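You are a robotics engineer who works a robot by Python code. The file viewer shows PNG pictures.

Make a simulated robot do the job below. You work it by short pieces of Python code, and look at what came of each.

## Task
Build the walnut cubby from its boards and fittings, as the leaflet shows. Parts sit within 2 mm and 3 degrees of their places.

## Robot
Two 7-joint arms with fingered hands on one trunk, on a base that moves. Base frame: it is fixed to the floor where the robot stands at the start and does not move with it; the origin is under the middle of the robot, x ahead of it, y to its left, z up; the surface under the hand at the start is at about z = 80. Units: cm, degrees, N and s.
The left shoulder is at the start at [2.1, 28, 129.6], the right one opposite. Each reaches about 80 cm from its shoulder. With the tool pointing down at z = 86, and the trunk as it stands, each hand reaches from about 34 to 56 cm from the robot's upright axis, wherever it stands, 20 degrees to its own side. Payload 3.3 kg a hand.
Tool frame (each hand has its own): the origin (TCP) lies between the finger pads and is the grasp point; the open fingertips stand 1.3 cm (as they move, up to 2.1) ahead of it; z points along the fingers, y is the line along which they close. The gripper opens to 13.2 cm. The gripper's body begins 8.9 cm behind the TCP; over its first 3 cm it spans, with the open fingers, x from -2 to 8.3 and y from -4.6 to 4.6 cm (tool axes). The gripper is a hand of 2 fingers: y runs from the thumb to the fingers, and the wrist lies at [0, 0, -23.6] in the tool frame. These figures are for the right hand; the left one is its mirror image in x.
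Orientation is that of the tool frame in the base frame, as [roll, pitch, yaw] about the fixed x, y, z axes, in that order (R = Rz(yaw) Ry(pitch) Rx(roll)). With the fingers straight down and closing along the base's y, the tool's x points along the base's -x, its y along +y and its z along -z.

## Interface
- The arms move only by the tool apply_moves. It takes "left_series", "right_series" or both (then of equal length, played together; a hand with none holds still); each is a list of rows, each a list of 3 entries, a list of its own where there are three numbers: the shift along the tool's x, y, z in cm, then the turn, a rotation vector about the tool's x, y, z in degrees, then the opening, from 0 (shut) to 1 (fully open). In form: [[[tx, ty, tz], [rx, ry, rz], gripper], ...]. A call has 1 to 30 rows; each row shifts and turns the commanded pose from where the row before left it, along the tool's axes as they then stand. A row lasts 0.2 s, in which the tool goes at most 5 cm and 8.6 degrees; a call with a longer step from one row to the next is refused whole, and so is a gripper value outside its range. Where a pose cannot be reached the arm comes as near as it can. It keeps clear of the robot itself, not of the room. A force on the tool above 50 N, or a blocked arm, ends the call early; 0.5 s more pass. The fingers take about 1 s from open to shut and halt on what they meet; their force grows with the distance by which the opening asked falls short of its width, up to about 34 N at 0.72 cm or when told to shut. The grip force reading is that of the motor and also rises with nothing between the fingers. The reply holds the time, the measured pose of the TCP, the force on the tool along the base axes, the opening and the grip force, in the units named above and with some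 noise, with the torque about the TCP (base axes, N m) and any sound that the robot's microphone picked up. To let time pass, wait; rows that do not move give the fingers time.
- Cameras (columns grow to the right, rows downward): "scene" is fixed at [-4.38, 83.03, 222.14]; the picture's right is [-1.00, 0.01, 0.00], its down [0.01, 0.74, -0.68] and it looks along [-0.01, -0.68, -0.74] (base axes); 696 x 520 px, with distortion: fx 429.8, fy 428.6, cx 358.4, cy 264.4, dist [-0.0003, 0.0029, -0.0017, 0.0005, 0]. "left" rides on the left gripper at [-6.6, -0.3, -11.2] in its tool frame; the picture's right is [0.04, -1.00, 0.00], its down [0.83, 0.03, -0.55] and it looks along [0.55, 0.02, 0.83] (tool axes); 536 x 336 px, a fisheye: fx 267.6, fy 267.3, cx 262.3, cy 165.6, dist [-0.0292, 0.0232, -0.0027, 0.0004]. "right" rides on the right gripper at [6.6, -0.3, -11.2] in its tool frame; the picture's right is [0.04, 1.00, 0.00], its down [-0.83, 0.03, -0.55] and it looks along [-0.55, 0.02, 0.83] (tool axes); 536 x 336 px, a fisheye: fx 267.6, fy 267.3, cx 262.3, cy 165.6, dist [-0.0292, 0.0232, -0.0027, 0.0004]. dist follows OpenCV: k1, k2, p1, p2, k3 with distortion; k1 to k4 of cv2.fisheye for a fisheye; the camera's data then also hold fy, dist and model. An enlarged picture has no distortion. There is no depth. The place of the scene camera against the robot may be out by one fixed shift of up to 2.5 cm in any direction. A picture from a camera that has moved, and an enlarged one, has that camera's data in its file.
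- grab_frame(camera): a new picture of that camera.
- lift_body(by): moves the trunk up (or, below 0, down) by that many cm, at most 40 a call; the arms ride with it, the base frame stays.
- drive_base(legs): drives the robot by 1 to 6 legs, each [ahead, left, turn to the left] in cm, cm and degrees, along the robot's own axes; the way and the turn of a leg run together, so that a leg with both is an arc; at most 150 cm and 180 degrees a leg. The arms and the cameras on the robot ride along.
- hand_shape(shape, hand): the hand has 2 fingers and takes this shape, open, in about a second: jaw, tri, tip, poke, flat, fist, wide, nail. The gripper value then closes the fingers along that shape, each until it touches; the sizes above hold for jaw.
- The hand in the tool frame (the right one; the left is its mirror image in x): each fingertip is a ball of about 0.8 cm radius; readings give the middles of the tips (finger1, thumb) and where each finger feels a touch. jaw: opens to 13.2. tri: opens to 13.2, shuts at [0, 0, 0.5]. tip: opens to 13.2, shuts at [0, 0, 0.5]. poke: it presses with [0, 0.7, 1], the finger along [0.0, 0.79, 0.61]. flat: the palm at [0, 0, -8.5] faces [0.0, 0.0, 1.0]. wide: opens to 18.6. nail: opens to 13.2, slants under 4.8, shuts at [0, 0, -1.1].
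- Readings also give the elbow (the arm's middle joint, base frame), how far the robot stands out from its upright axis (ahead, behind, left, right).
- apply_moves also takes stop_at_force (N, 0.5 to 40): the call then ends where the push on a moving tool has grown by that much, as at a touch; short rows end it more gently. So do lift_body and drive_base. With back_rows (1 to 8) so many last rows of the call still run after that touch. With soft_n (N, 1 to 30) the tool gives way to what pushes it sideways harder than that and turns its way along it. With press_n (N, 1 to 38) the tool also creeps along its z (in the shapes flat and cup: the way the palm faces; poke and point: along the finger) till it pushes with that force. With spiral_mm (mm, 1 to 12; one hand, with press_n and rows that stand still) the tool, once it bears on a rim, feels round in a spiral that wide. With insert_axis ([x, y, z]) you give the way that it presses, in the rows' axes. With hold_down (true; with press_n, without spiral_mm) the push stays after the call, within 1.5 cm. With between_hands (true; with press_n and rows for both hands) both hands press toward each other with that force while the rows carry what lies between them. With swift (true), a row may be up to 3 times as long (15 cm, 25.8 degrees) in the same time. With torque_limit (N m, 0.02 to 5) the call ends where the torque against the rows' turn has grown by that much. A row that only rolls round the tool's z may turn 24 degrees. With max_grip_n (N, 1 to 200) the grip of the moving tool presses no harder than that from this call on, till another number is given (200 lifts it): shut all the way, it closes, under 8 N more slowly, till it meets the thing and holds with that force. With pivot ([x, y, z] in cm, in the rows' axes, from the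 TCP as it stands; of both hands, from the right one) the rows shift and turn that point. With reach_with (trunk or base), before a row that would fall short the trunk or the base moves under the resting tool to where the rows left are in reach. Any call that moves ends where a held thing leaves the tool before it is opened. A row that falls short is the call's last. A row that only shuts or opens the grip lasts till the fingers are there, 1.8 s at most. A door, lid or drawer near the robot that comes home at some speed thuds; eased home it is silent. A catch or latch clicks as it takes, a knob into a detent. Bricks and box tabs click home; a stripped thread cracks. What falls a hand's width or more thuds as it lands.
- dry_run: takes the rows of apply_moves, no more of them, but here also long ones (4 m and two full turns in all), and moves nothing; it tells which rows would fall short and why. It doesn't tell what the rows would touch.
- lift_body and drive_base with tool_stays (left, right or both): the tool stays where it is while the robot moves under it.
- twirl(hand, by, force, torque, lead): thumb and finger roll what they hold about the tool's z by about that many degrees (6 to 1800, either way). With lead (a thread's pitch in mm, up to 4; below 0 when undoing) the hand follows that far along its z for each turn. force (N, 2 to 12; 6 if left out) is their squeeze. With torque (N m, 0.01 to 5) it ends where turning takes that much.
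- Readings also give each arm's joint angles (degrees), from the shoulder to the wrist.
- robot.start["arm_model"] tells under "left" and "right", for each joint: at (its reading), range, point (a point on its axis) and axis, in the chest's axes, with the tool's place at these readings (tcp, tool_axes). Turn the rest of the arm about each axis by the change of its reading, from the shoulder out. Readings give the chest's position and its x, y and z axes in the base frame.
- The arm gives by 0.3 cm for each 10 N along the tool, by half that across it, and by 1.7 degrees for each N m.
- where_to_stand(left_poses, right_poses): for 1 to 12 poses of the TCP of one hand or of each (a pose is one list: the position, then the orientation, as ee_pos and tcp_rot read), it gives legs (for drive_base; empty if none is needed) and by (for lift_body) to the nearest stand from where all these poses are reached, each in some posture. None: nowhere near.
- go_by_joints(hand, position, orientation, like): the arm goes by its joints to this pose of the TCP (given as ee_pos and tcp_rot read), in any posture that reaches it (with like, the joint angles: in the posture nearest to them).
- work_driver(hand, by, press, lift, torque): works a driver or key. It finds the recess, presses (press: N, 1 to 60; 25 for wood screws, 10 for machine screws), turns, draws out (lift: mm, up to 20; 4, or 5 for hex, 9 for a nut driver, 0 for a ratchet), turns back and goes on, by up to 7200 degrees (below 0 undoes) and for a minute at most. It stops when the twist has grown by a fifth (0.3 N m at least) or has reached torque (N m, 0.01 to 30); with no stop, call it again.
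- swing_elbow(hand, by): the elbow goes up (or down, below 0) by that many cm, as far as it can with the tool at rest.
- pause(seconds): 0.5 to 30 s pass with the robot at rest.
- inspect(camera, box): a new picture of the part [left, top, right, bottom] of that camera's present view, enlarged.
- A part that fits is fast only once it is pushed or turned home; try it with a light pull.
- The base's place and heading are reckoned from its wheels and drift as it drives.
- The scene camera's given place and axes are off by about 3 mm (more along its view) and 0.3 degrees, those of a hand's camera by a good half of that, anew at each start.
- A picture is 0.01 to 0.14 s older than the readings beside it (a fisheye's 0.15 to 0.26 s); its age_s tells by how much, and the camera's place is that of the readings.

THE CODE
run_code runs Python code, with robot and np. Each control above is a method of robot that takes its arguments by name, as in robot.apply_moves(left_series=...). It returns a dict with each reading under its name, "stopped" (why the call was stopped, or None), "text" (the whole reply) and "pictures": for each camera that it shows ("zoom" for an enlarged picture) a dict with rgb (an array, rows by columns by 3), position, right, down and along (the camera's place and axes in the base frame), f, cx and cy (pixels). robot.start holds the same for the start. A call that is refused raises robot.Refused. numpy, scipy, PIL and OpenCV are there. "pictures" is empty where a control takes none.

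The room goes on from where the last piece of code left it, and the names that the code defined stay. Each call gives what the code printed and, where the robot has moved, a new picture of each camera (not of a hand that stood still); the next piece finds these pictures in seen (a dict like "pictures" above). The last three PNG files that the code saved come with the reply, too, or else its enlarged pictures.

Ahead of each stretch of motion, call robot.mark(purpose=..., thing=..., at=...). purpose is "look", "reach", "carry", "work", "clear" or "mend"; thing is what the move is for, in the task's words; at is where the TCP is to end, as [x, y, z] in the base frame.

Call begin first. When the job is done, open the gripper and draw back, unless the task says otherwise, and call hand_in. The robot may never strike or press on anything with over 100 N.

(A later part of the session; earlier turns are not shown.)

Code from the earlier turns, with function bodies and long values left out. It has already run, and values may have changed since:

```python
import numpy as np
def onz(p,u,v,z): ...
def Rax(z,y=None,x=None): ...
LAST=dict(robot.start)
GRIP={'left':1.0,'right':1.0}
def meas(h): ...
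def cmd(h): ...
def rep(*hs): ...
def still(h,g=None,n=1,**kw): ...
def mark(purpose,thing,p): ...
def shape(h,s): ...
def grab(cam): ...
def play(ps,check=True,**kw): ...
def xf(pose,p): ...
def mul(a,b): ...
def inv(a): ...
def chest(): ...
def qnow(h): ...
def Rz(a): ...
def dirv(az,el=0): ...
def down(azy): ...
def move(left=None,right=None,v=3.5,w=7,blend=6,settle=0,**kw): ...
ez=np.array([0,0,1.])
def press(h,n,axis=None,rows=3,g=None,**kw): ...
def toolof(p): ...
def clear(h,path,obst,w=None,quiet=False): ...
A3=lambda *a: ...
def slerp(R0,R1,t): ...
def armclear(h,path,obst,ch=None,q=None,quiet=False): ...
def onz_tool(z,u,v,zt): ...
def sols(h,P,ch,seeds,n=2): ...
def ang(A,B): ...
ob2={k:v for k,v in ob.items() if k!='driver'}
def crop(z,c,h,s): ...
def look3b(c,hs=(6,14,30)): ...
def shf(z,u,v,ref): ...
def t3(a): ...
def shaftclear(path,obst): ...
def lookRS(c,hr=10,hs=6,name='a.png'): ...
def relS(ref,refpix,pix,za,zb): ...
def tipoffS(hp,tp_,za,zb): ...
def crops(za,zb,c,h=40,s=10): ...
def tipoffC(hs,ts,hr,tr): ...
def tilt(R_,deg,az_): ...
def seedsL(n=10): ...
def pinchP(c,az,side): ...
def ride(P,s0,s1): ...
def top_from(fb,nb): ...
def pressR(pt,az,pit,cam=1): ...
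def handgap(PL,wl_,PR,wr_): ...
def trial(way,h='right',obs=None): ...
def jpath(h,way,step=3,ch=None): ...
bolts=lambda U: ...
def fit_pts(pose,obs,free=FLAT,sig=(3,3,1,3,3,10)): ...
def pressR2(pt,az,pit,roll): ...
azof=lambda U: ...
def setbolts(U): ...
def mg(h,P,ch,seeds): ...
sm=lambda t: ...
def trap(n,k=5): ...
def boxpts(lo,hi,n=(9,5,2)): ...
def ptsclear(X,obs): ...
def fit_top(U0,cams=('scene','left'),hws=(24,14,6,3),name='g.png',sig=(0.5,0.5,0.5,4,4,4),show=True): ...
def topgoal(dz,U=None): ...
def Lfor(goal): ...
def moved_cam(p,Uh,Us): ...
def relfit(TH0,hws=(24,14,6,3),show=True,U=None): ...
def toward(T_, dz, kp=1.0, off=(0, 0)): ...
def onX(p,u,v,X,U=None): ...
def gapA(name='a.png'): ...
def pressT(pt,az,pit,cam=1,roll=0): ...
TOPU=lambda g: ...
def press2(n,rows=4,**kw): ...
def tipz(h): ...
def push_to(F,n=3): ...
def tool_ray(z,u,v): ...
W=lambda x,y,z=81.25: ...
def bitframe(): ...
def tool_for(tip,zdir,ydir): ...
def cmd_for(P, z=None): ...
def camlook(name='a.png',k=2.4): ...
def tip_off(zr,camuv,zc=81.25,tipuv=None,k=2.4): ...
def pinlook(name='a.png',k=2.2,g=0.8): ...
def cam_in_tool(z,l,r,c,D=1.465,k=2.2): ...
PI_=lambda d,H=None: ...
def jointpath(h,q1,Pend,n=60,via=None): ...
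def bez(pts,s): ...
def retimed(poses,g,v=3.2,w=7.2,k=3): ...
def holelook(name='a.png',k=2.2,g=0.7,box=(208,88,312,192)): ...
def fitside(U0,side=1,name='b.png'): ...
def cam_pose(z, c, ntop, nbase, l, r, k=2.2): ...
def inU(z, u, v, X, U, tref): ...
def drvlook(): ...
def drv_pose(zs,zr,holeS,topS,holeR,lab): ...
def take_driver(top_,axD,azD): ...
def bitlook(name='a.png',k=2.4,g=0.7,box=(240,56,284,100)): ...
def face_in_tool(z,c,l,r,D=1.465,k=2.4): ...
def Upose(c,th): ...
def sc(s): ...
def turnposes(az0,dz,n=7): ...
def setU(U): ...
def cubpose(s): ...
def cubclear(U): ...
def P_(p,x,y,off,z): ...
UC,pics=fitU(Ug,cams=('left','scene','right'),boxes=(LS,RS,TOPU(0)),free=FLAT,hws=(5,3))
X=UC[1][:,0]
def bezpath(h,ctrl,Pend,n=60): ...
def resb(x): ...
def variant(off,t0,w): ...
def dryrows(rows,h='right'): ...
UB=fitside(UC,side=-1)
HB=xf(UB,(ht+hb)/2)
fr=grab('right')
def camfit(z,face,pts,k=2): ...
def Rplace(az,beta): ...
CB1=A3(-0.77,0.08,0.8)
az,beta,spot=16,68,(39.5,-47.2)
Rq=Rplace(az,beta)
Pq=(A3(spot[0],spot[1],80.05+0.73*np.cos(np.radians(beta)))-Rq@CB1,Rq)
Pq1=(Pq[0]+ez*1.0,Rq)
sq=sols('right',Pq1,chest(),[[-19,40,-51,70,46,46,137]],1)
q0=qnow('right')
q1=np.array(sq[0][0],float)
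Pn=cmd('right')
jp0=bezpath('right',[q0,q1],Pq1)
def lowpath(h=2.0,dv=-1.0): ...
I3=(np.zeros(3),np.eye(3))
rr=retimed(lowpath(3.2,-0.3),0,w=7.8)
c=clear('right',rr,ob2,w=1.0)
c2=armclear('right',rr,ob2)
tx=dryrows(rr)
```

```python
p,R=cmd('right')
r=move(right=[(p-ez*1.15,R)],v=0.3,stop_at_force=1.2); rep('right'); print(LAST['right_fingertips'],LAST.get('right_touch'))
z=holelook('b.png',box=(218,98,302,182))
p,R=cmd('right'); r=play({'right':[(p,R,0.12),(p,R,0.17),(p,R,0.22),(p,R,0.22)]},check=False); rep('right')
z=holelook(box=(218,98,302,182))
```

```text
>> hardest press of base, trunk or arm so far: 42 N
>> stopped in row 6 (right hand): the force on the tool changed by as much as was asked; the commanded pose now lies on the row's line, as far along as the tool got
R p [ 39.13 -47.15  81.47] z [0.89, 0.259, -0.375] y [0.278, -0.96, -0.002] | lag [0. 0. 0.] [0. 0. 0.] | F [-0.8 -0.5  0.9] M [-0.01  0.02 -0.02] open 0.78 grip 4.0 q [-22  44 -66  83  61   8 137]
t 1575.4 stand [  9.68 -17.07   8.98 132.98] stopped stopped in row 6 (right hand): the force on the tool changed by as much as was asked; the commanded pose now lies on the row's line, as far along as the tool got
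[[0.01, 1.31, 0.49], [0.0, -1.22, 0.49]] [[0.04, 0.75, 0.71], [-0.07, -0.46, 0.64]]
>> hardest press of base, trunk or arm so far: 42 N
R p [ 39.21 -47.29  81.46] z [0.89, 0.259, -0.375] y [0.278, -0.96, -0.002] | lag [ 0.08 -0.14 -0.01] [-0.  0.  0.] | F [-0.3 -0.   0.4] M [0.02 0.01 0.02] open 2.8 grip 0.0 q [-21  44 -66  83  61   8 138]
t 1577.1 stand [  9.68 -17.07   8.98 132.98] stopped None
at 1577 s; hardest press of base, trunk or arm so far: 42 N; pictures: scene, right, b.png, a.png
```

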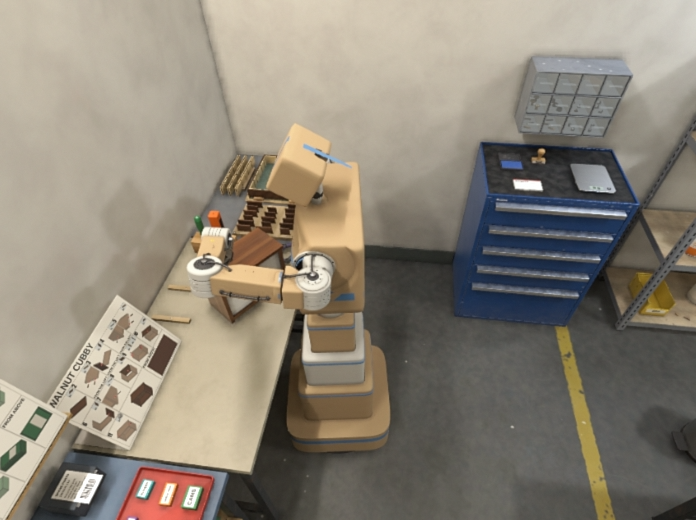

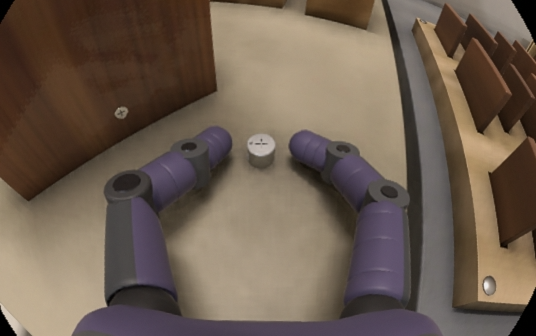

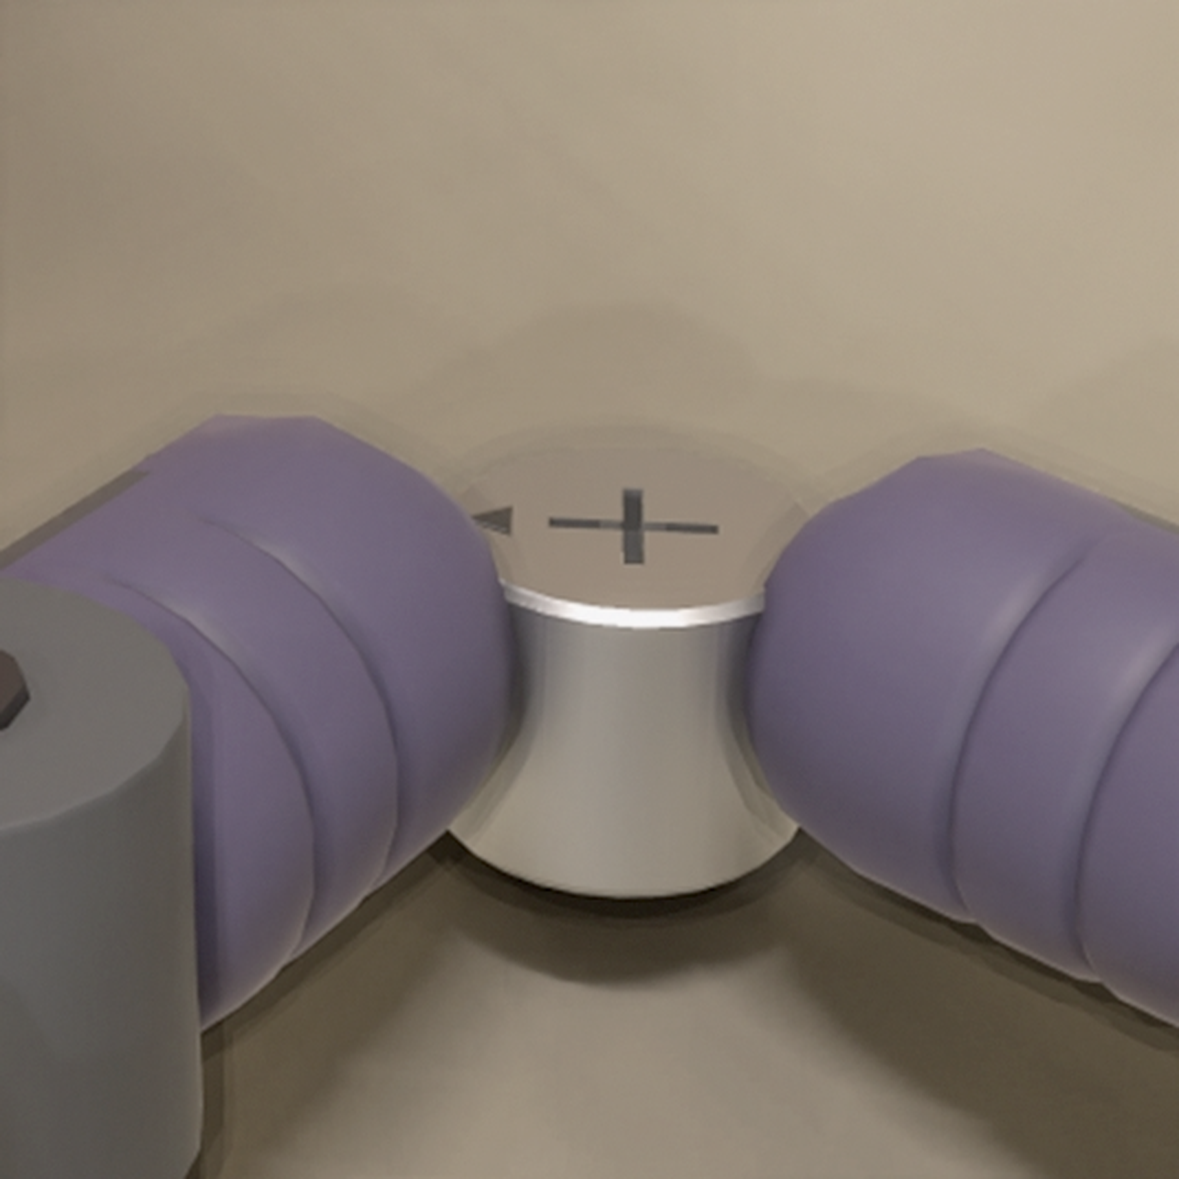

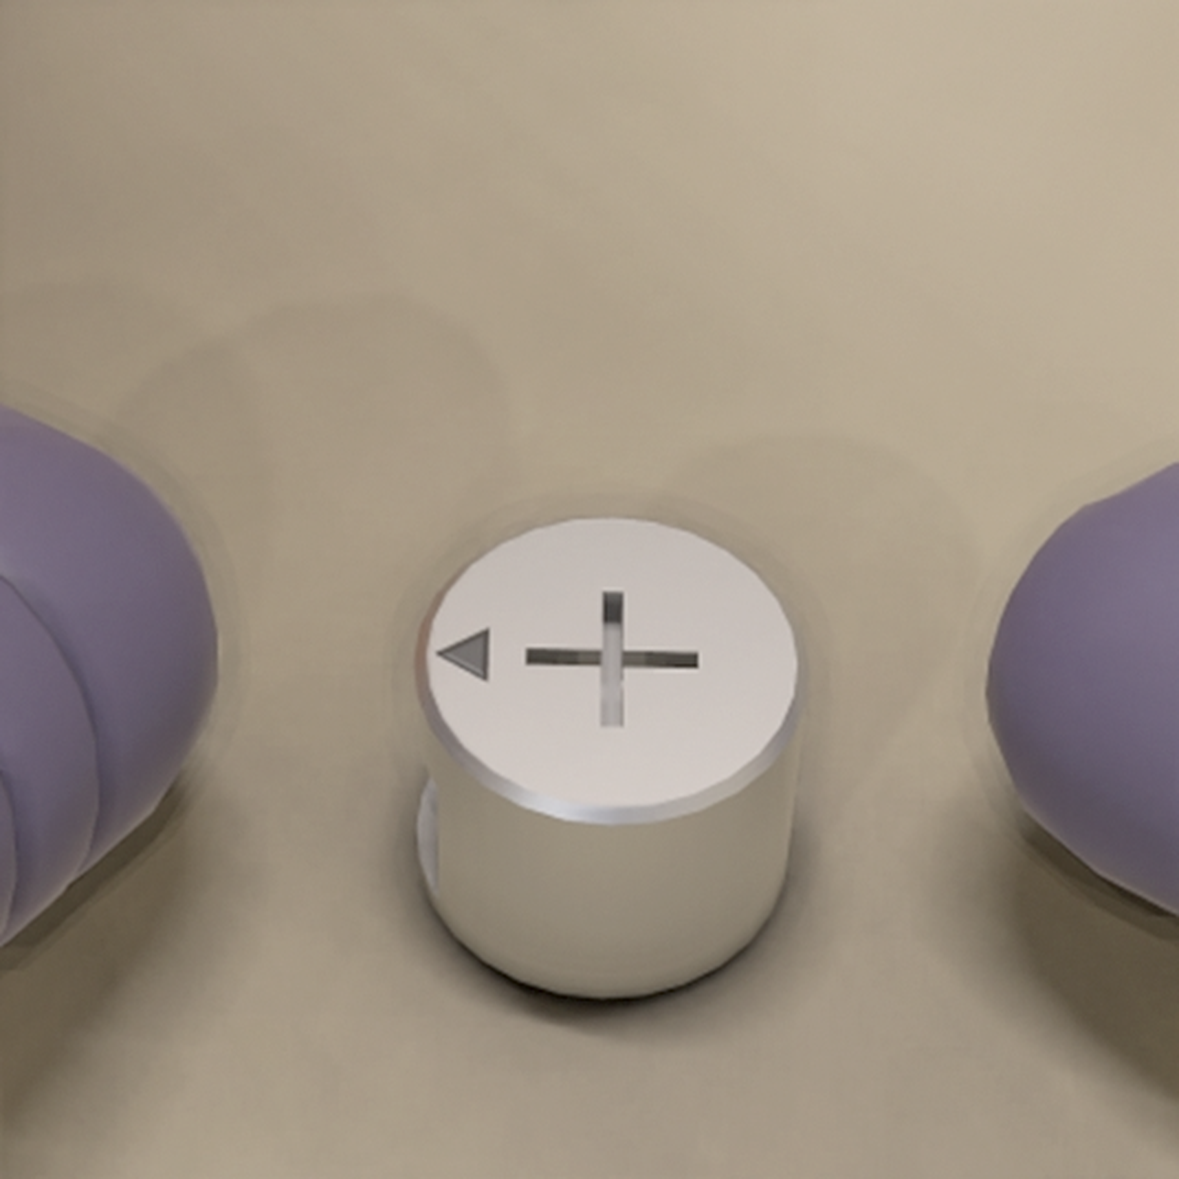

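```python
c1=onz(z,612/2.2,658/2.2,81.17); a1=onz(z,437/2.2,653/2.2,81.17); AZC1=np.degrees(np.arctan2(*(a1-c1)[[1,0]])); print(c1,AZC1)
fr=grab('right'); print('B foot corners',onz(fr,217,91,80.05),onz(fr,27,200,80.05),'model',xf(UC,[-14.9,-7.5,-2]),xf(UC,[-14.9,7.5,-2]))
CAM1=c1; print((CAM1-UC[0])@UC[1])
for off in(0,15,25,35):
    for lean in(0,2.5):
        Rp=Rax(-ez+X*np.tan(np.radians(lean)),y=dirv(AZC1+270+off)); Pp=(A3(c1[0],c1[1],81.18)-Rp[:,2]*0.68,Rp)
        c=clear('right',[Pp+(0.19,)],ob2,quiet=True); s_=sols('right',Pp,chest(),[[40,48,-80,84,-40,-16,90]],1)
        Ri=Rax(X,x=ez)@Rz(-off); Pi=(HB-X*0.93*1.0,Ri); ci=clear('right',[(HB-X*1.45,Ri,0.08)],ob2,quiet=True)
        print(off,lean,{k:v[0] for k,v in c.items() if v[0]<3},s_,'| ins',{k:v[0] for k,v in ci.items() if v[0]<3},sols('right',Pi,chest(),[[-19,67,-71,85,66,56,137-off]],1))
```

```text
[ 39.98 -46.94  81.17] 106.48773424369747
B foot corners [ 44.41 -42.41  80.05] [ 32.14 -33.62  80.05] model [ 44.16 -42.05  80.05] [ 31.87 -33.45  80.05]
[-21.3   -6.87  -0.88]
0 0 {'table': 0.5, 'B': 0.6, 'top': 0.9} [([65, 54, -111, 107, -53, -26, 130], 31, 17)] | ins {'B': 0.4, 'top': 1.4} [([-24, 65, -53, 101, 40, 43, 131], 41, 17)]
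0 2.5 {'table': 0.4, 'B': 1.2, 'top': 1.8} [([61, 57, -107, 108, -51, -27, 126], 33, 17)] | ins {'B': 0.4, 'top': 1.4} [([-24, 65, -53, 101, 40, 43, 131], 41, 17)]
15 0 {'table': 0.5, 'B': 1.4, 'top': 0.9} [([66, 54, -114, 107, -52, -25, 115], 32, 17)] | ins {'B': 0.4, 'top': 1.1} [([-22, 65, -57, 101, 43, 42, 117], 41, 17)]
15 2.5 {'table': 0.4, 'B': 1.6, 'top': 1.8} [([63, 57, -110, 109, -49, -27, 111], 35, 17)] | ins {'B': 0.4, 'top': 1.1} [([-22, 65, -57, 101, 43, 42, 117], 41, 17)]
25 0 {'table': 0.5, 'B': 0.9, 'top': 0.9} [([67, 54, -115, 108, -51, -25, 106], 32, 17)] | ins {'B': 0.4, 'top': 0.9} [([-25, 64, -52, 101, 40, 43, 105], 41, 17)]
25 2.5 {'table': 0.4, 'B': 1.1, 'top': 1.8} [([64, 57, -111, 109, -49, -26, 102], 35, 17)] | ins {'B': 0.4, 'top': 0.9} [([-25, 64, -52, 101, 40, 43, 105], 41, 17)]
35 0 {'table': 0.5, 'B': 0.7, 'top': 0.9} [([68, 53, -116, 108, -50, -25, 96], 31, 17)] | ins {'B': 0.4, 'top': 0.7} [([-24, 64, -53, 101, 40, 43, 96], 42, 17)]
35 2.5 {'table': 0.4, 'B': 1.0, 'top': 1.8} [([65, 57, -112, 109, -48, -26, 92], 35, 17)] | ins {'B': 0.4, 'top': 0.7} [([-24, 64, -53, 101, 40, 43, 96], 42, 17)]
at 1577 s; hardest press of base, trunk or arm so far: 42 N; pictures: none, as the robot has not moved
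```

```python
UC=(A3(UB[0][0],UB[0][1],82.05),Rz(54.84)); setU(UC); X=UC[1][:,0]
OFF=15; Rp=Rax(-ez+X*np.tan(np.radians(1.5)),y=dirv(AZC1+270+OFF)); Pp=(A3(c1[0],c1[1],81.18)-Rp[:,2]*0.68,Rp); PA=(Pp[0]+ez*2.0-X*0.3,Rp)
s_=sols('right',PA,chest(),[[64,57,-110,109,-49,-27,111]],1); Pn=cmd('right')
jp0=bezpath('right',[qnow('right'),np.array(s_[0][0],float)],PA)
def uppath(h=2.5,off=(0,0,0)):
    out=[]
    for i,x in enumerate(jp0):
        t=i/60; u_=max(0,(t-0.08)/0.92); e=np.sin(np.pi*t**0.6); out.append((Pn[0]*(1-t)+PA[0]*t+(ez*h+np.array(off))*e,slerp(Pn[1],x[1],min(1,t/0.15))))
    return out
for x in jp0[::10]: print(x[0].round(1),x[1][:,2].round(2),x[1][:,0].round(2))
for h,o in[(2.5,(-1,-1,0)),(4,(-1,-0.5,0))]:
    rr=retimed(uppath(h,o),(0.22,0.19),w=7.5); print(len(rr)); clear('right',rr,ob2); armclear('right',rr,ob2); print(dryrows(rr))
    camb={'cam':(I3,(c1-A3(.75,.75,1.2),c1+A3(.75,.75,0)))}; print([clear('right',[x],camb,quiet=True)['cam'][0] for x in rr])
```

```text
[ 39.1 -47.1  81.5] [ 0.89  0.26 -0.37] [0.36 0.1  0.93]
[ 42.  -37.6  79.7] [ 0.74  0.49 -0.47] [0.43 0.2  0.88]
[ 41.8 -31.   79.4] [ 0.52  0.64 -0.57] [0.4  0.41 0.82]
[ 40.  -28.8  79.4] [ 0.28  0.66 -0.69] [0.25 0.65 0.72]
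[ 38.4 -31.4  79.5] [ 0.1   0.55 -0.83] [0.01 0.83 0.55]
[ 38.2 -38.1  80.7] [ 0.01  0.32 -0.95] [-0.27  0.91  0.3 ]
[ 39.8 -47.2  83.9] [ 0.02  0.02 -1.  ] [-0.52  0.85  0.01]
20
right {'table': (1.3, 0, [0.0, 2.2, 0.5]), 'bot': (4.6, 19, [0.0, 3.2, -1.5]), 'B': (1.4, 19, [0.0, 4.5, -4.5]), 'top': (1.3, 19, [0.0, 0.0, -16.0]), 'rack': (2.4, 5, [0.0, 2.4, -10.7]), 'plate': (4.3, 2, [0.0, 4.6, -4.5]), 'table2': (3.6, 0, [0.0, 4.6, -4.5])}
right arm {'table': (5.6, 0), 'B': (3.1, 19), 'top': (1.8, 19), 'rack': (5.2, 7)}
every row is in reach
[0.7, 1.5, 2.1, 2.4, 2.6, 2.7, 2.7, 2.7, 2.7, 2.6, 2.5, 2.4, 2.3, 2.2, 2.1, 2.0, 1.9, 1.7, 1.6, 1.5]
20
right {'table': (1.4, 0, [0.0, 2.2, 0.5]), 'bot': (4.6, 19, [0.0, 3.2, -1.5]), 'B': (1.4, 19, [0.0, 4.5, -4.5]), 'top': (1.3, 19, [0.0, 0.0, -16.0]), 'rack': (3.7, 5, [0.0, 2.4, -10.7]), 'plate': (4.6, 0, [0.0, 4.6, -4.5]), 'table2': (3.8, 0, [0.0, 4.6, -4.5])}
right arm {'table': (5.6, 0), 'B': (3.1, 19), 'top': (1.8, 19), 'rack': (6.5, 7)}
every row is in reach
[0.9, 2.3, 3.0, 3.4, 3.7, 3.9, 4.0, 4.0, 3.9, 3.8, 3.6, 3.4, 3.2, 3.0, 2.7, 2.4, 2.1, 1.8, 1.6, 1.5]
at 1577 s; hardest press of base, trunk or arm so far: 42 N; pictures: scene
```

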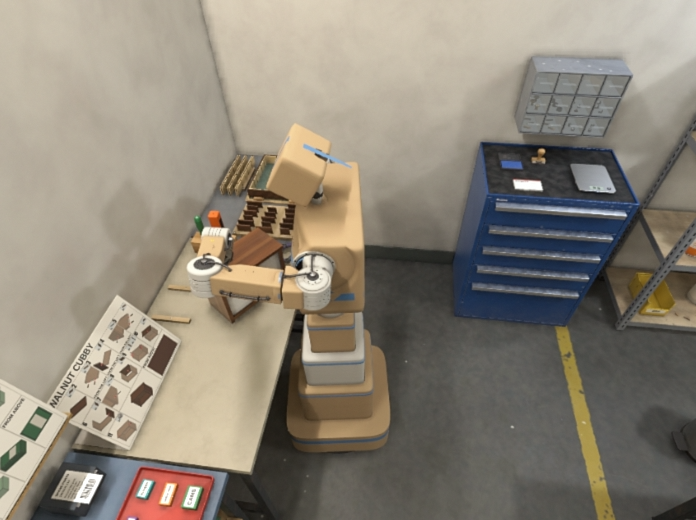

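```python
rr=retimed(uppath(3.2,(-1,-0.8,0)),(0.22,0.19),w=7.2); rr+= [rr[-1]]*2
pl,Rl=cmd('left'); rl=[(pl-ez*0.8*(i+1)/len(rr),Rl,GRIP['left']) for i in range(len(rr))]
mark('mend','cam lock',Pp[0]); r=play({'left':rl,'right':rr}); rep('right')
mark('work','cubby',pl-ez*1.2); r=press('left',22,axis=(0,0,-1),rows=5,hold_down=True); rep('left')
z=holelook(box=(218,88,302,172))
```

```text
>> hardest press of base, trunk or arm so far: 42 N
R p [ 39.82 -47.21  83.91] z [0.013, 0.022, -1.0] y [0.855, 0.517, 0.023] | lag [ 0.03 -0.01  0.05] [ 0.   0.1 -0.3] | F [ 0.4 -1.   0.3] M [-0.02 -0.03 -0.02] open 2.49 grip 0.1 q [ 38  59 -71 112 -71 -32 110]
t 1581.9 stand [  9.68 -17.07   8.98 133.07] stopped None
>> hardest press of base, trunk or arm so far: 42 N
pressed [ 0.05  0.02 -0.18] mean [-0.96, 1.74, 17.32]
L p [ 51.51 -18.48 103.06] z [0.395, -0.359, -0.845] y [-0.679, -0.734, -0.006] | lag [0. 0. 0.] [0. 0. 0.] | F [-2.   1.4 21.7] M [-0.01 -0.08 -0.01] open 0.54 grip 0.0 q [  93   -2 -103   91  -52  -19   38]
t 1583.0 stand [  9.67 -17.07   8.98 132.89] stopped None
at 1583 s; hardest press of base, trunk or arm so far: 42 N; pictures: scene, right, left, a.png
```

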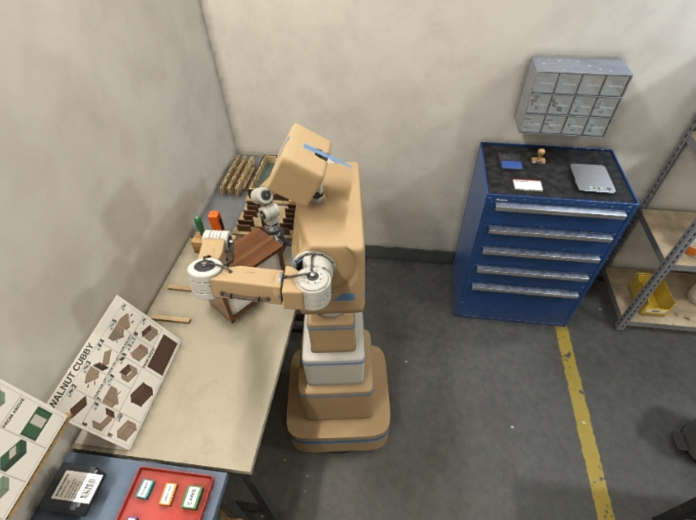

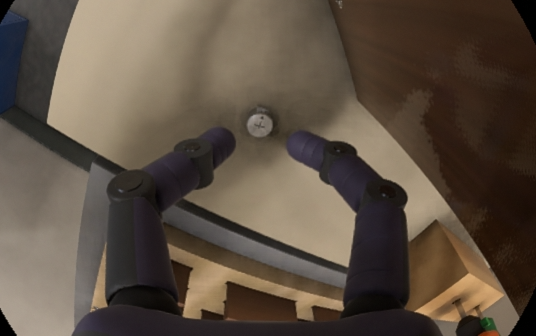

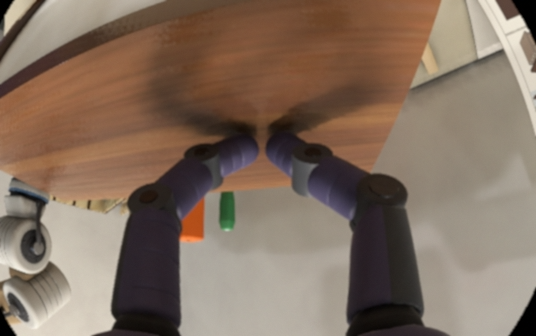

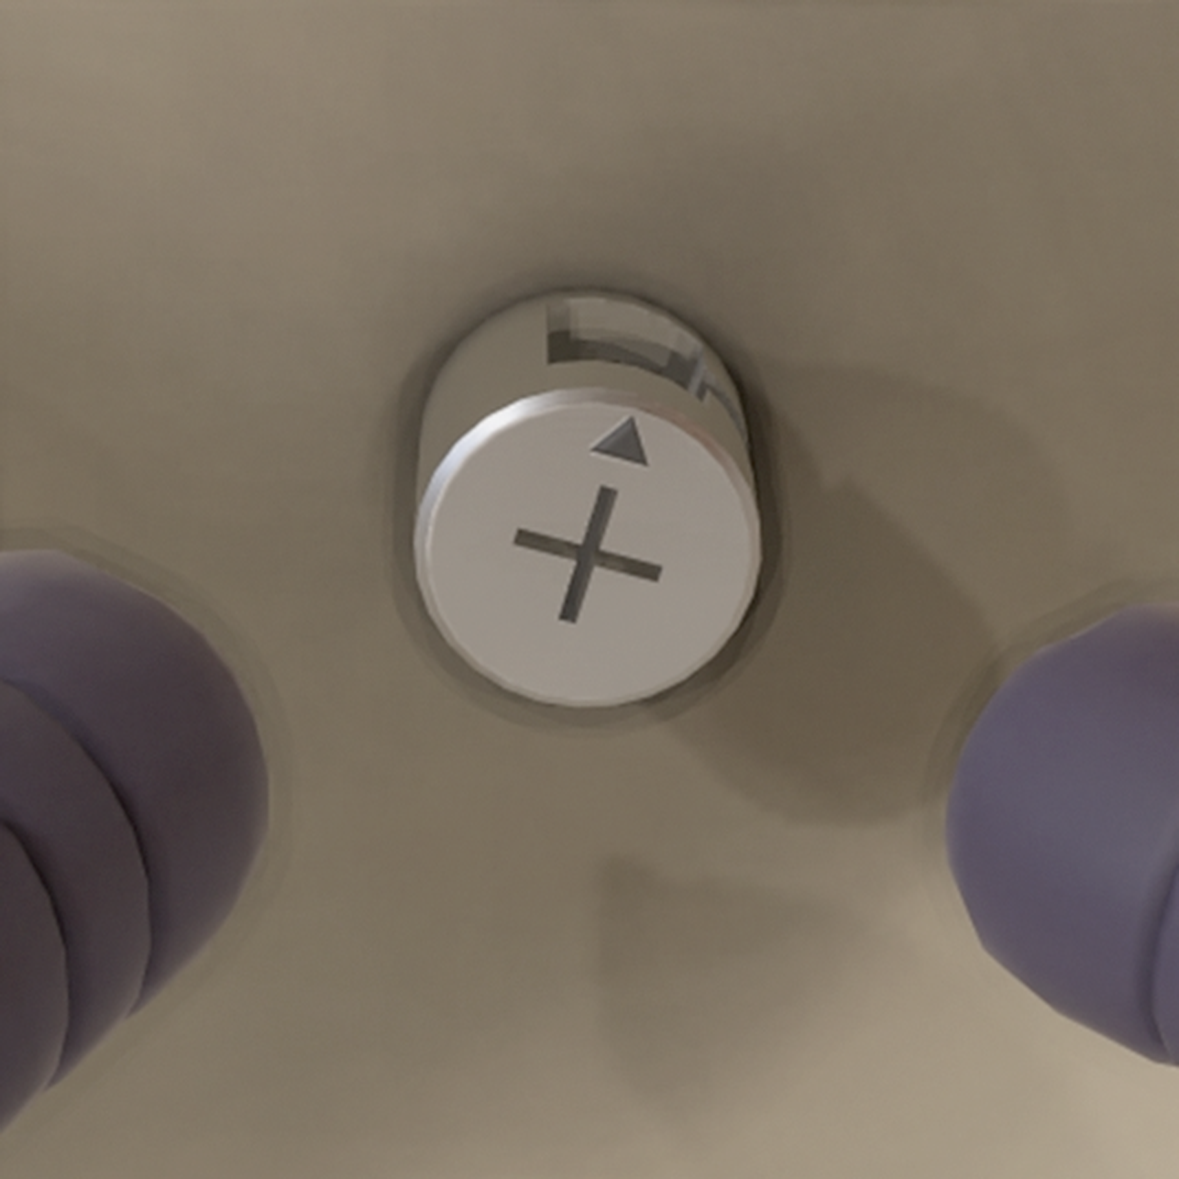

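```python
ct=cam_in_tool(z,(415,546),(761,552),(588,555)); T_=toolof(z); print(ct,xf(T_,ct),onz(z,588/2.2,555/2.2,81.17),T_[0],'finger mid',onz_tool(z,608/2.2,810/2.2,0.5))
p,R=cmd('right'); d=R@(ct-A3(-0.03,-0.05,0.70)); print(d)
mark('mend','cam lock',p+d)
r=move(right=[(p+A3(d[0],d[1],d[2]*0.5),R),(p+d,R)],v=0.5,blend=0.6,settle=3); rep('right'); print(LAST['right_fingertips'],LAST.get('right_touch'))
z=holelook(box=(218,98,302,182))
```

```text
[ 0.03 -0.13  2.58] [ 39.64 -47.12  81.34] [ 39.69 -47.19  81.17] [ 39.73 -47.14  83.93] finger mid [-0.03 -0.04  0.5 ]
[-0.07  0.05 -1.89]
>> hardest press of base, trunk or arm so far: 42 N
R p [ 39.76 -47.04  81.92] z [0.013, 0.022, -1.0] y [0.855, 0.517, 0.023] | lag [ 0.04  0.11 -0.05] [ 0.   0.1 -0.3] | F [ 0.4 -0.1 -0.5] M [0.02 0.01 0.  ] open 2.49 grip 0.0 q [ 36  57 -71 108 -67 -33 106]
t 1585.3 stand [  9.68 -17.07   8.98 132.88] stopped None
[[-0.05, 2.08, 0.52], [0.0, -2.02, 0.49]] None
at 1585 s; hardest press of base, trunk or arm so far: 42 N; pictures: scene, right, left, a.png
```

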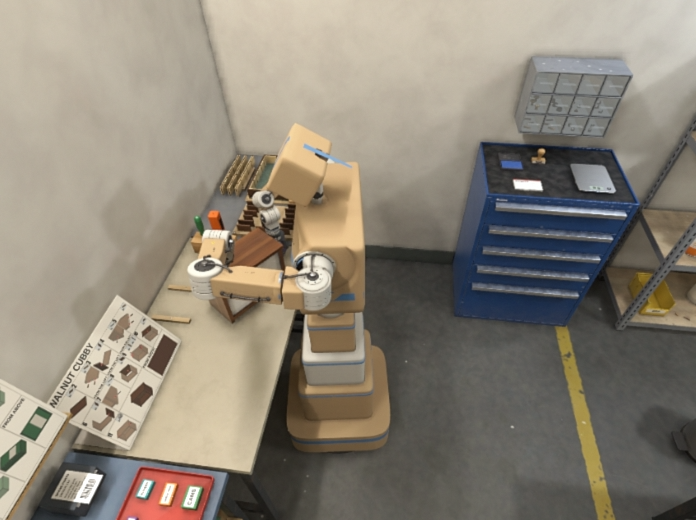

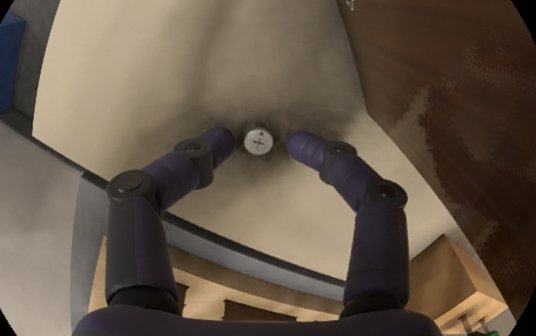

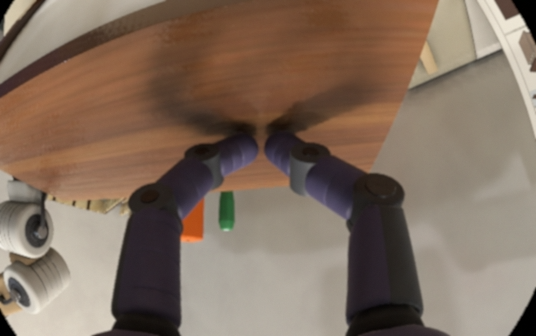

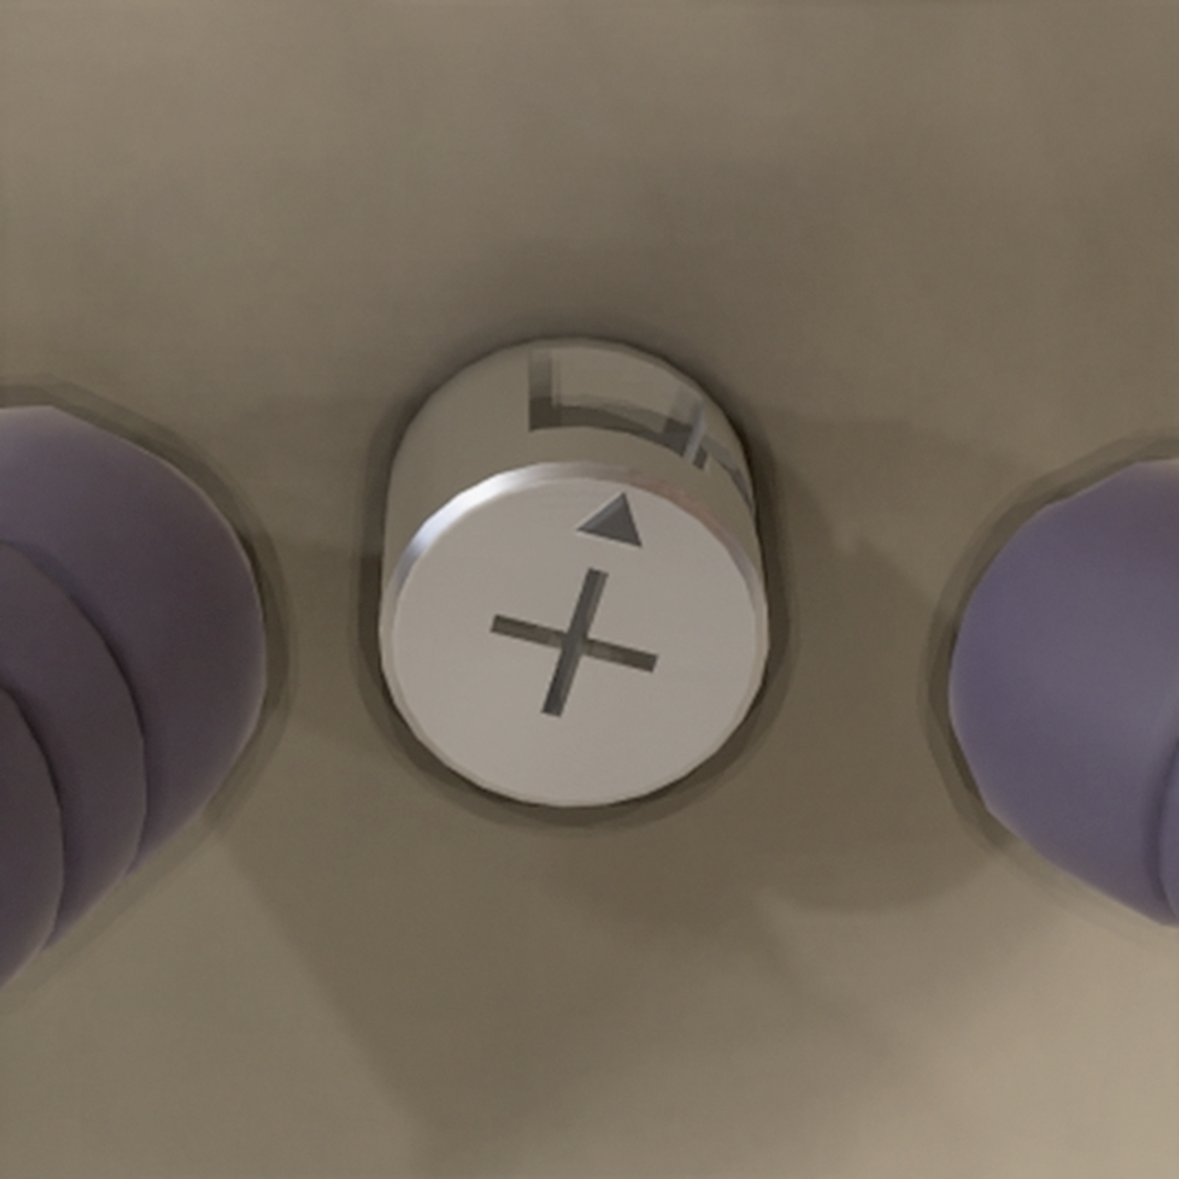

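```python
ct=cam_in_tool(z,(380,630),(768,636),(574,643)); T_=toolof(z); print(ct,xf(T_,ct),T_[0],'finger mid',onz_tool(z,607/2.2,670/2.2,0.5))
CF,CAX=cam_pose(z,(574,643),(576,461),(579,337),(492,623),(657,664))
a_=onz_tool(z,624/2.2,492/2.2,ct[2])-onz_tool(z,574/2.2,643/2.2,ct[2]); AR=np.degrees(np.arctan2(a_[1],a_[0])); print('arrow in tool',AR)
CAXm=meas('right')[1].T@(-ez); print('cam axis by table',CAXm)
def ins_pose(gap,axis=None,base=None,ar=None):
    axis=CAXm if axis is None else axis; ar=AR if ar is None else ar
    Fc=(base if base is not None else A3(-0.03,0,0.75)+axis*1.13,Rax(axis,x=A3(np.cos(np.radians(ar)),np.sin(np.radians(ar)),0)))
    return mul((HB-X*gap,Rax(X,x=ez)),inv(Fc))
Ppre=ins_pose(0.9); s_=sols('right',Ppre,chest(),[[-22,65,-57,101,43,42,117]],1); print(Ppre[0],s_)
Pn=cmd('right'); jp0=bezpath('right',[qnow('right'),np.array(s_[0][0],float)],Ppre)
for x in jp0[::10]: print(x[0].round(1),x[1][:,2].round(2),x[1][:,0].round(2))
def carry(o=3.0,pw=1.0):
    Pn=cmd('right'); ctrl=[Pn[0],Pn[0]+ez*6-X*1.0,Ppre[0]-X*(o+3)-ez*2,Ppre[0]-X*o,Ppre[0]]; out=[]
    for i,x in enumerate(jp0):
        t=i/60; out.append((bez(ctrl,t),jp0[int(round(min(1,(t/0.92))**pw*60))][1]))
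    return out
for o in(2,3.5):
    rr=retimed(carry(o),0.19,w=7.5); print(len(rr)); clear('right',rr,ob2,w=1.1); armclear('right',rr,ob2); print(dryrows(rr))
```

```text
[-0.04 -0.17  0.71] [ 39.59 -47.08  81.25] [ 39.71 -46.97  81.96] finger mid [-0.04 -0.05  0.5 ]
face [ 0.03 -0.17  0.57] rim [ 0.72 -0.02  0.05] axis [0.02 0.   1.  ]
arrow in tool 14.46797843615977
cam axis by table [-0.01 -0.02  1.  ]
[ 37.24 -40.99  97.77] [([-26, 65, -54, 99, 47, 46, 119], 37, 18)]
[ 39.7 -47.1  82. ] [ 0.02  0.02 -1.  ] [-0.52  0.85  0.01]
[ 36.3 -40.1  80.2] [-0.04  0.34 -0.94] [-0.27  0.9   0.34]
[ 35.9 -35.   81.1] [ 0.04  0.6  -0.8 ] [-0.05  0.8   0.6 ]
[ 37.3 -32.9  83.7] [ 0.2   0.77 -0.61] [0.08 0.6  0.79]
[ 38.9 -34.   87.6] [ 0.39  0.83 -0.4 ] [0.09 0.4  0.91]
[ 39.2 -37.1  92.4] [ 0.53  0.83 -0.18] [-0.03  0.23  0.97]
[ 37.2 -41.   97.8] [0.59 0.81 0.02] [-0.21  0.13  0.97]
18
right {'table': (0.9, 0, [0.0, -1.4, 0.5]), 'bot': (4.6, 0, [0.0, 3.2, -2.5]), 'B': (1.4, 17, [0.0, -1.4, 0.5]), 'panel': (5.8, 17, [0.0, -1.8, -0.2]), 'top': (1.4, 17, [0.0, 1.4, 0.5])}
right arm {'B': (3.3, 0), 'top': (2.1, 0)}
every row is in reach
18
right {'table': (0.9, 0, [0.0, -1.4, 0.5]), 'bot': (4.6, 0, [0.0, 3.2, -2.5]), 'B': (1.4, 17, [0.0, -1.4, 0.5]), 'panel': (5.8, 17, [0.0, -1.8, -0.2]), 'top': (1.4, 17, [0.0, 1.4, 0.5])}
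right arm {'B': (3.3, 0), 'top': (2.2, 0)}
every row is in reach
at 1585 s; hardest press of base, trunk or arm so far: 42 N; pictures: scene
```

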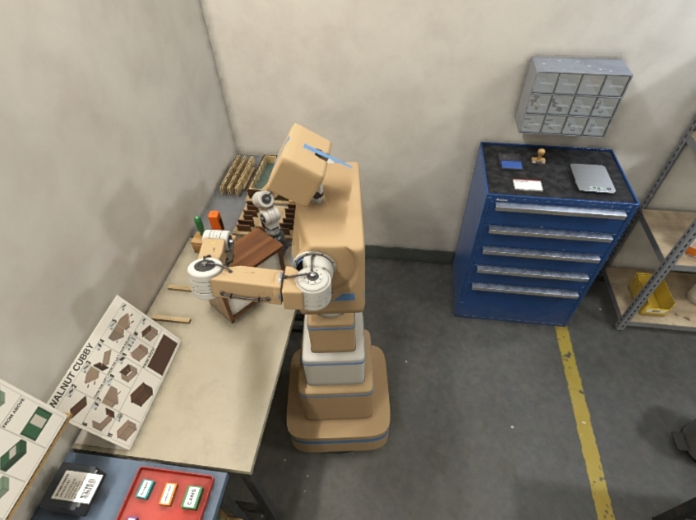

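```python
r=still('right',0,2,max_grip_n=2); rep('right'); print(LAST['right_fingertips'],LAST.get('right_touch'))
z0=holelook('b.png',box=(218,98,302,182))
p,R=cmd('right'); mark('carry','cam lock',Ppre[0])
r=play({'right':[(p+ez*d,R,0) for d in(0.4,1.0,1.2)]},check=False); rep('right'); print(LAST['right_fingertips'],LAST.get('right_touch'))
z=holelook(box=(218,98,302,182))
```

```text
>> hardest press of base, trunk or arm so far: 42 N
R p [ 39.76 -47.04  81.92] z [0.013, 0.022, -1.0] y [0.855, 0.517, 0.023] | lag [ 0.04  0.11 -0.05] [ 0.   0.1 -0.3] | F [ 0.2 -0.1 -0.1] M [ 0.   -0.01 -0.02] open 1.03 grip 2.0 q [ 36  57 -71 108 -67 -33 106]
t 1586.6 stand [  9.68 -17.07   8.98 132.88] stopped None
[[-0.03, 1.47, 0.49], [0.06, -1.23, 0.54]] [[0.02, 0.93, 0.77], [-0.15, -0.6, 0.71]]
>> hardest press of base, trunk or arm so far: 42 N
>> stopped in row 3 (right hand): the held thing left the tool; the commanded pose is now the measured one
R p [ 39.76 -47.18  82.84] z [0.013, 0.022, -1.0] y [0.855, 0.517, 0.023] | lag [0. 0. 0.] [0. 0. 0.] | F [-0.6 -0.3 -0.3] M [ 0.   -0.03  0.05] open 0.01 grip 0.0 q [ 37  58 -71 109 -69 -33 107]
t 1587.6 stand [  9.68 -17.07   8.98 132.88] stopped stopped in row 3 (right hand): the held thing left the tool; the commanded pose is now the measured one
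[[0.01, 0.93, 0.46], [0.05, -0.69, 0.49]] None
at 1588 s; hardest press of base, trunk or arm so far: 42 N; pictures: scene, right, b.png, a.png
```

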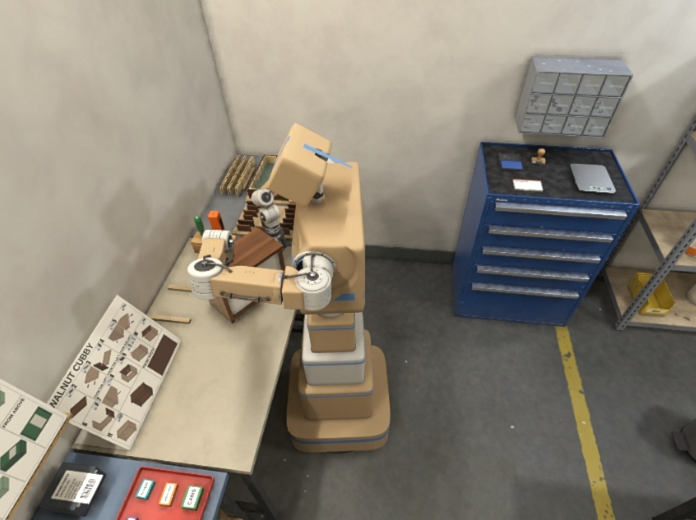

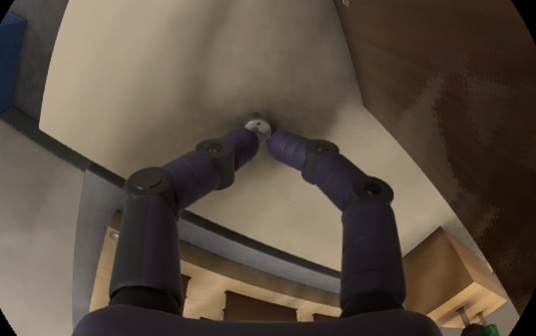

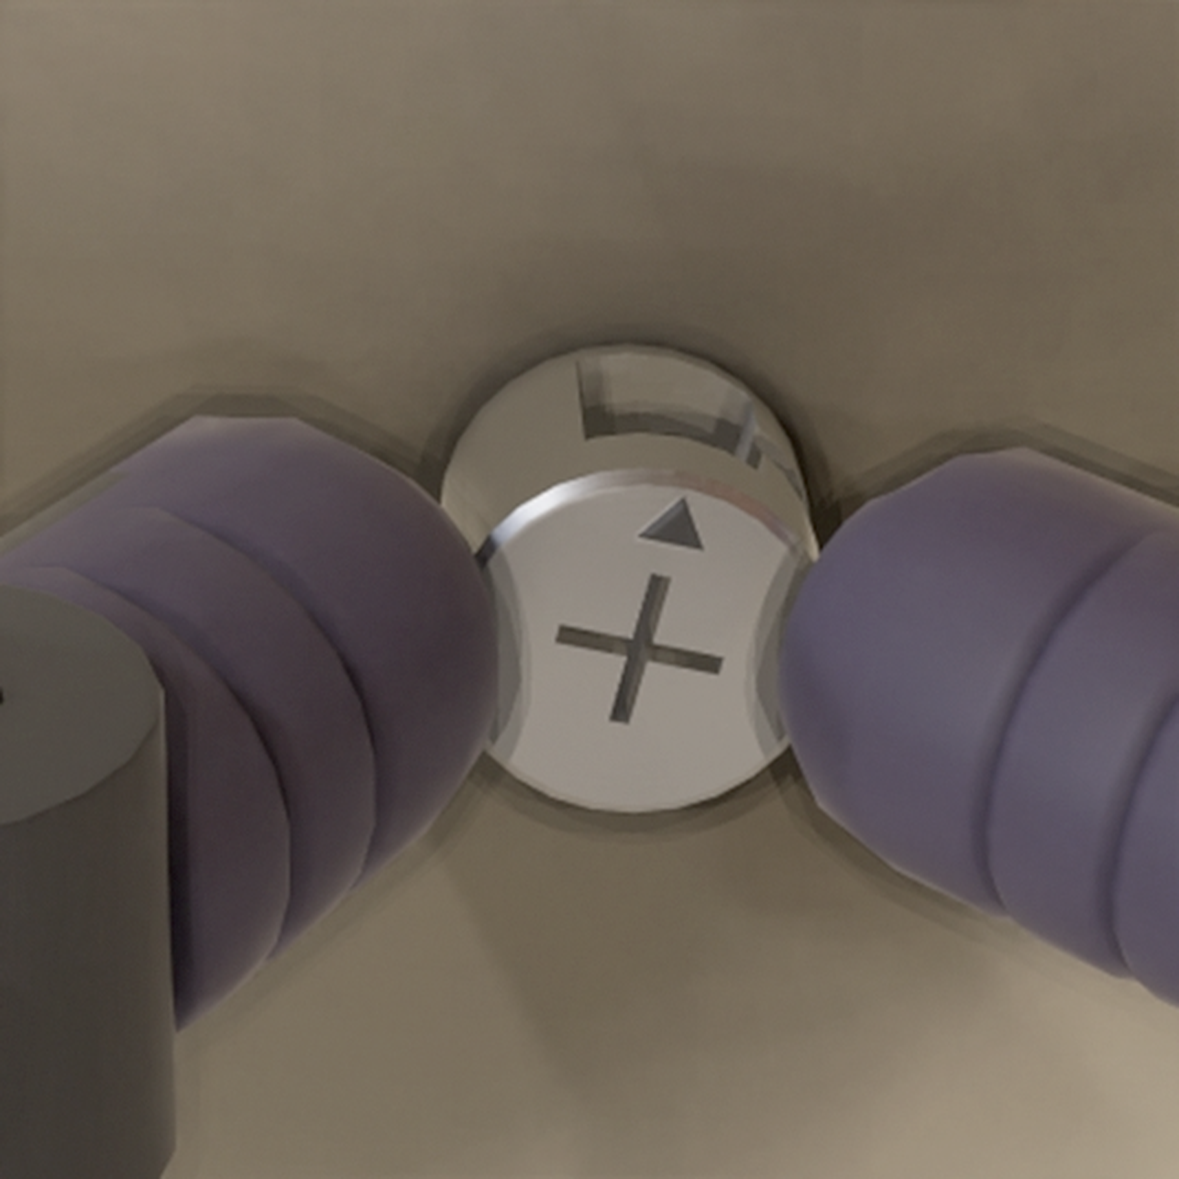

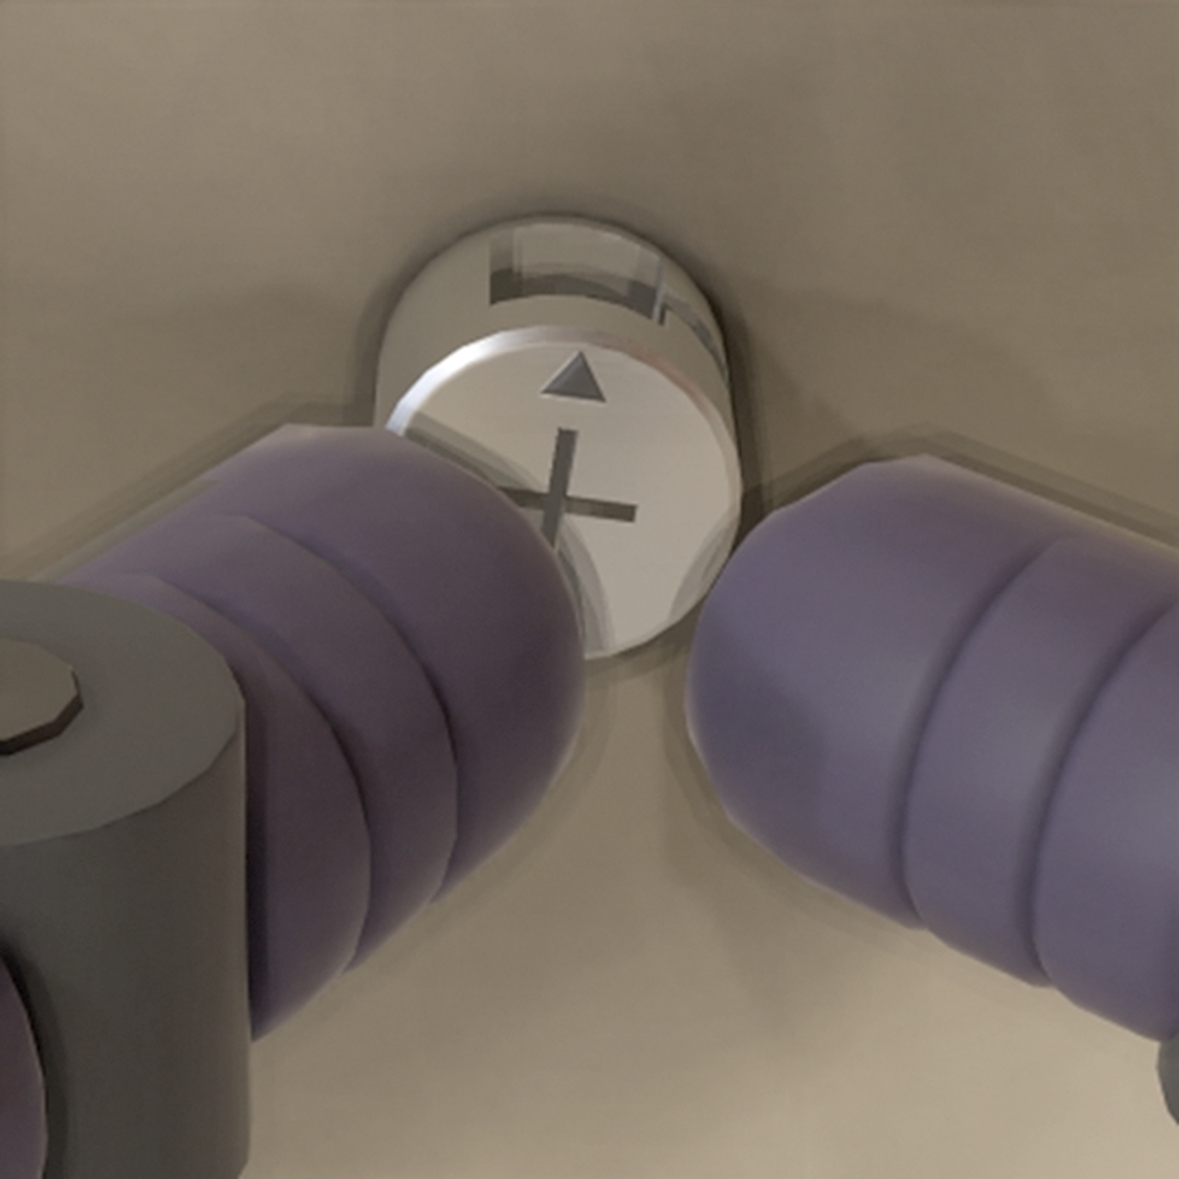

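```python
p,R=meas('right')
for d in(0,1.0):
    print(d,min(clear('right',[(p+A3(0,-d,0),R,g)],ob2,quiet=True)['B'][0] for g in np.linspace(0,1,11)))
fr=grab('right'); print('B foot corner',onz(fr,363,105,80.05),xf(UC,[-14.9,-7.5,-2]))
c1=onz(z,560/2.2,503/2.2,81.17); a1=onz(z,582/2.2,351/2.2,81.17); AZC1=np.degrees(np.arctan2(*(a1-c1)[[1,0]])); print(c1,AZC1)
```

```text
0 0.7
1.0 1.5
B foot corner [ 43.98 -42.54  80.05] [ 44.16 -42.47  80.05]
[ 39.56 -47.02  81.17] 115.37421091292907
at 1588 s; hardest press of base, trunk or arm so far: 42 N; pictures: none, as the robot has not moved
```

```python
p,R=cmd('right'); Rp=down(AZC1+270+7); CAM1=c1
mark('mend','cam lock',A3(c1[0],c1[1],80.55))
r=move(right=[(p+A3(0,-1.2,0.3),Rp,0.1)],v=1); r=shape('right','nail')
pt=A3(c1[0],c1[1],80.55)+Rp[:,1]*0.15
r=move(right=[(A3(pt[0],pt[1]-1.0,82.9),Rp,0.5),(A3(pt[0],pt[1]-0.3,82.5),Rp,0.19),(pt+ez*1.3,Rp,0.19)],v=0.5,blend=0.5,settle=3); rep('right'); print(LAST['right_fingertips'])
z=pinlook()
```

```text
>> hardest press of base, trunk or arm so far: 42 N
>> hardest press of base, trunk or arm so far: 42 N
>> hardest press of base, trunk or arm so far: 42 N
R p [ 39.65 -46.95  81.75] z [-0.001, -0.002, -1.0] y [0.846, 0.533, -0.002] | lag [-0.04 -0.01 -0.1 ] [-0.1  0.  -0.2] | F [-0.2 -0.4 -0.4] M [ 0.02 -0.02  0.02] open 2.59 grip 0.0 q [ 37  56 -72 106 -70 -34 107]
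t 1592.7 stand [  9.68 -17.07   8.98 132.88] stopped None
[[-0.02, 1.89, -1.15], [0.01, -2.36, -1.08]]
at 1593 s; hardest press of base, trunk or arm so far: 42 N; pictures: scene, right, left, a.png
```

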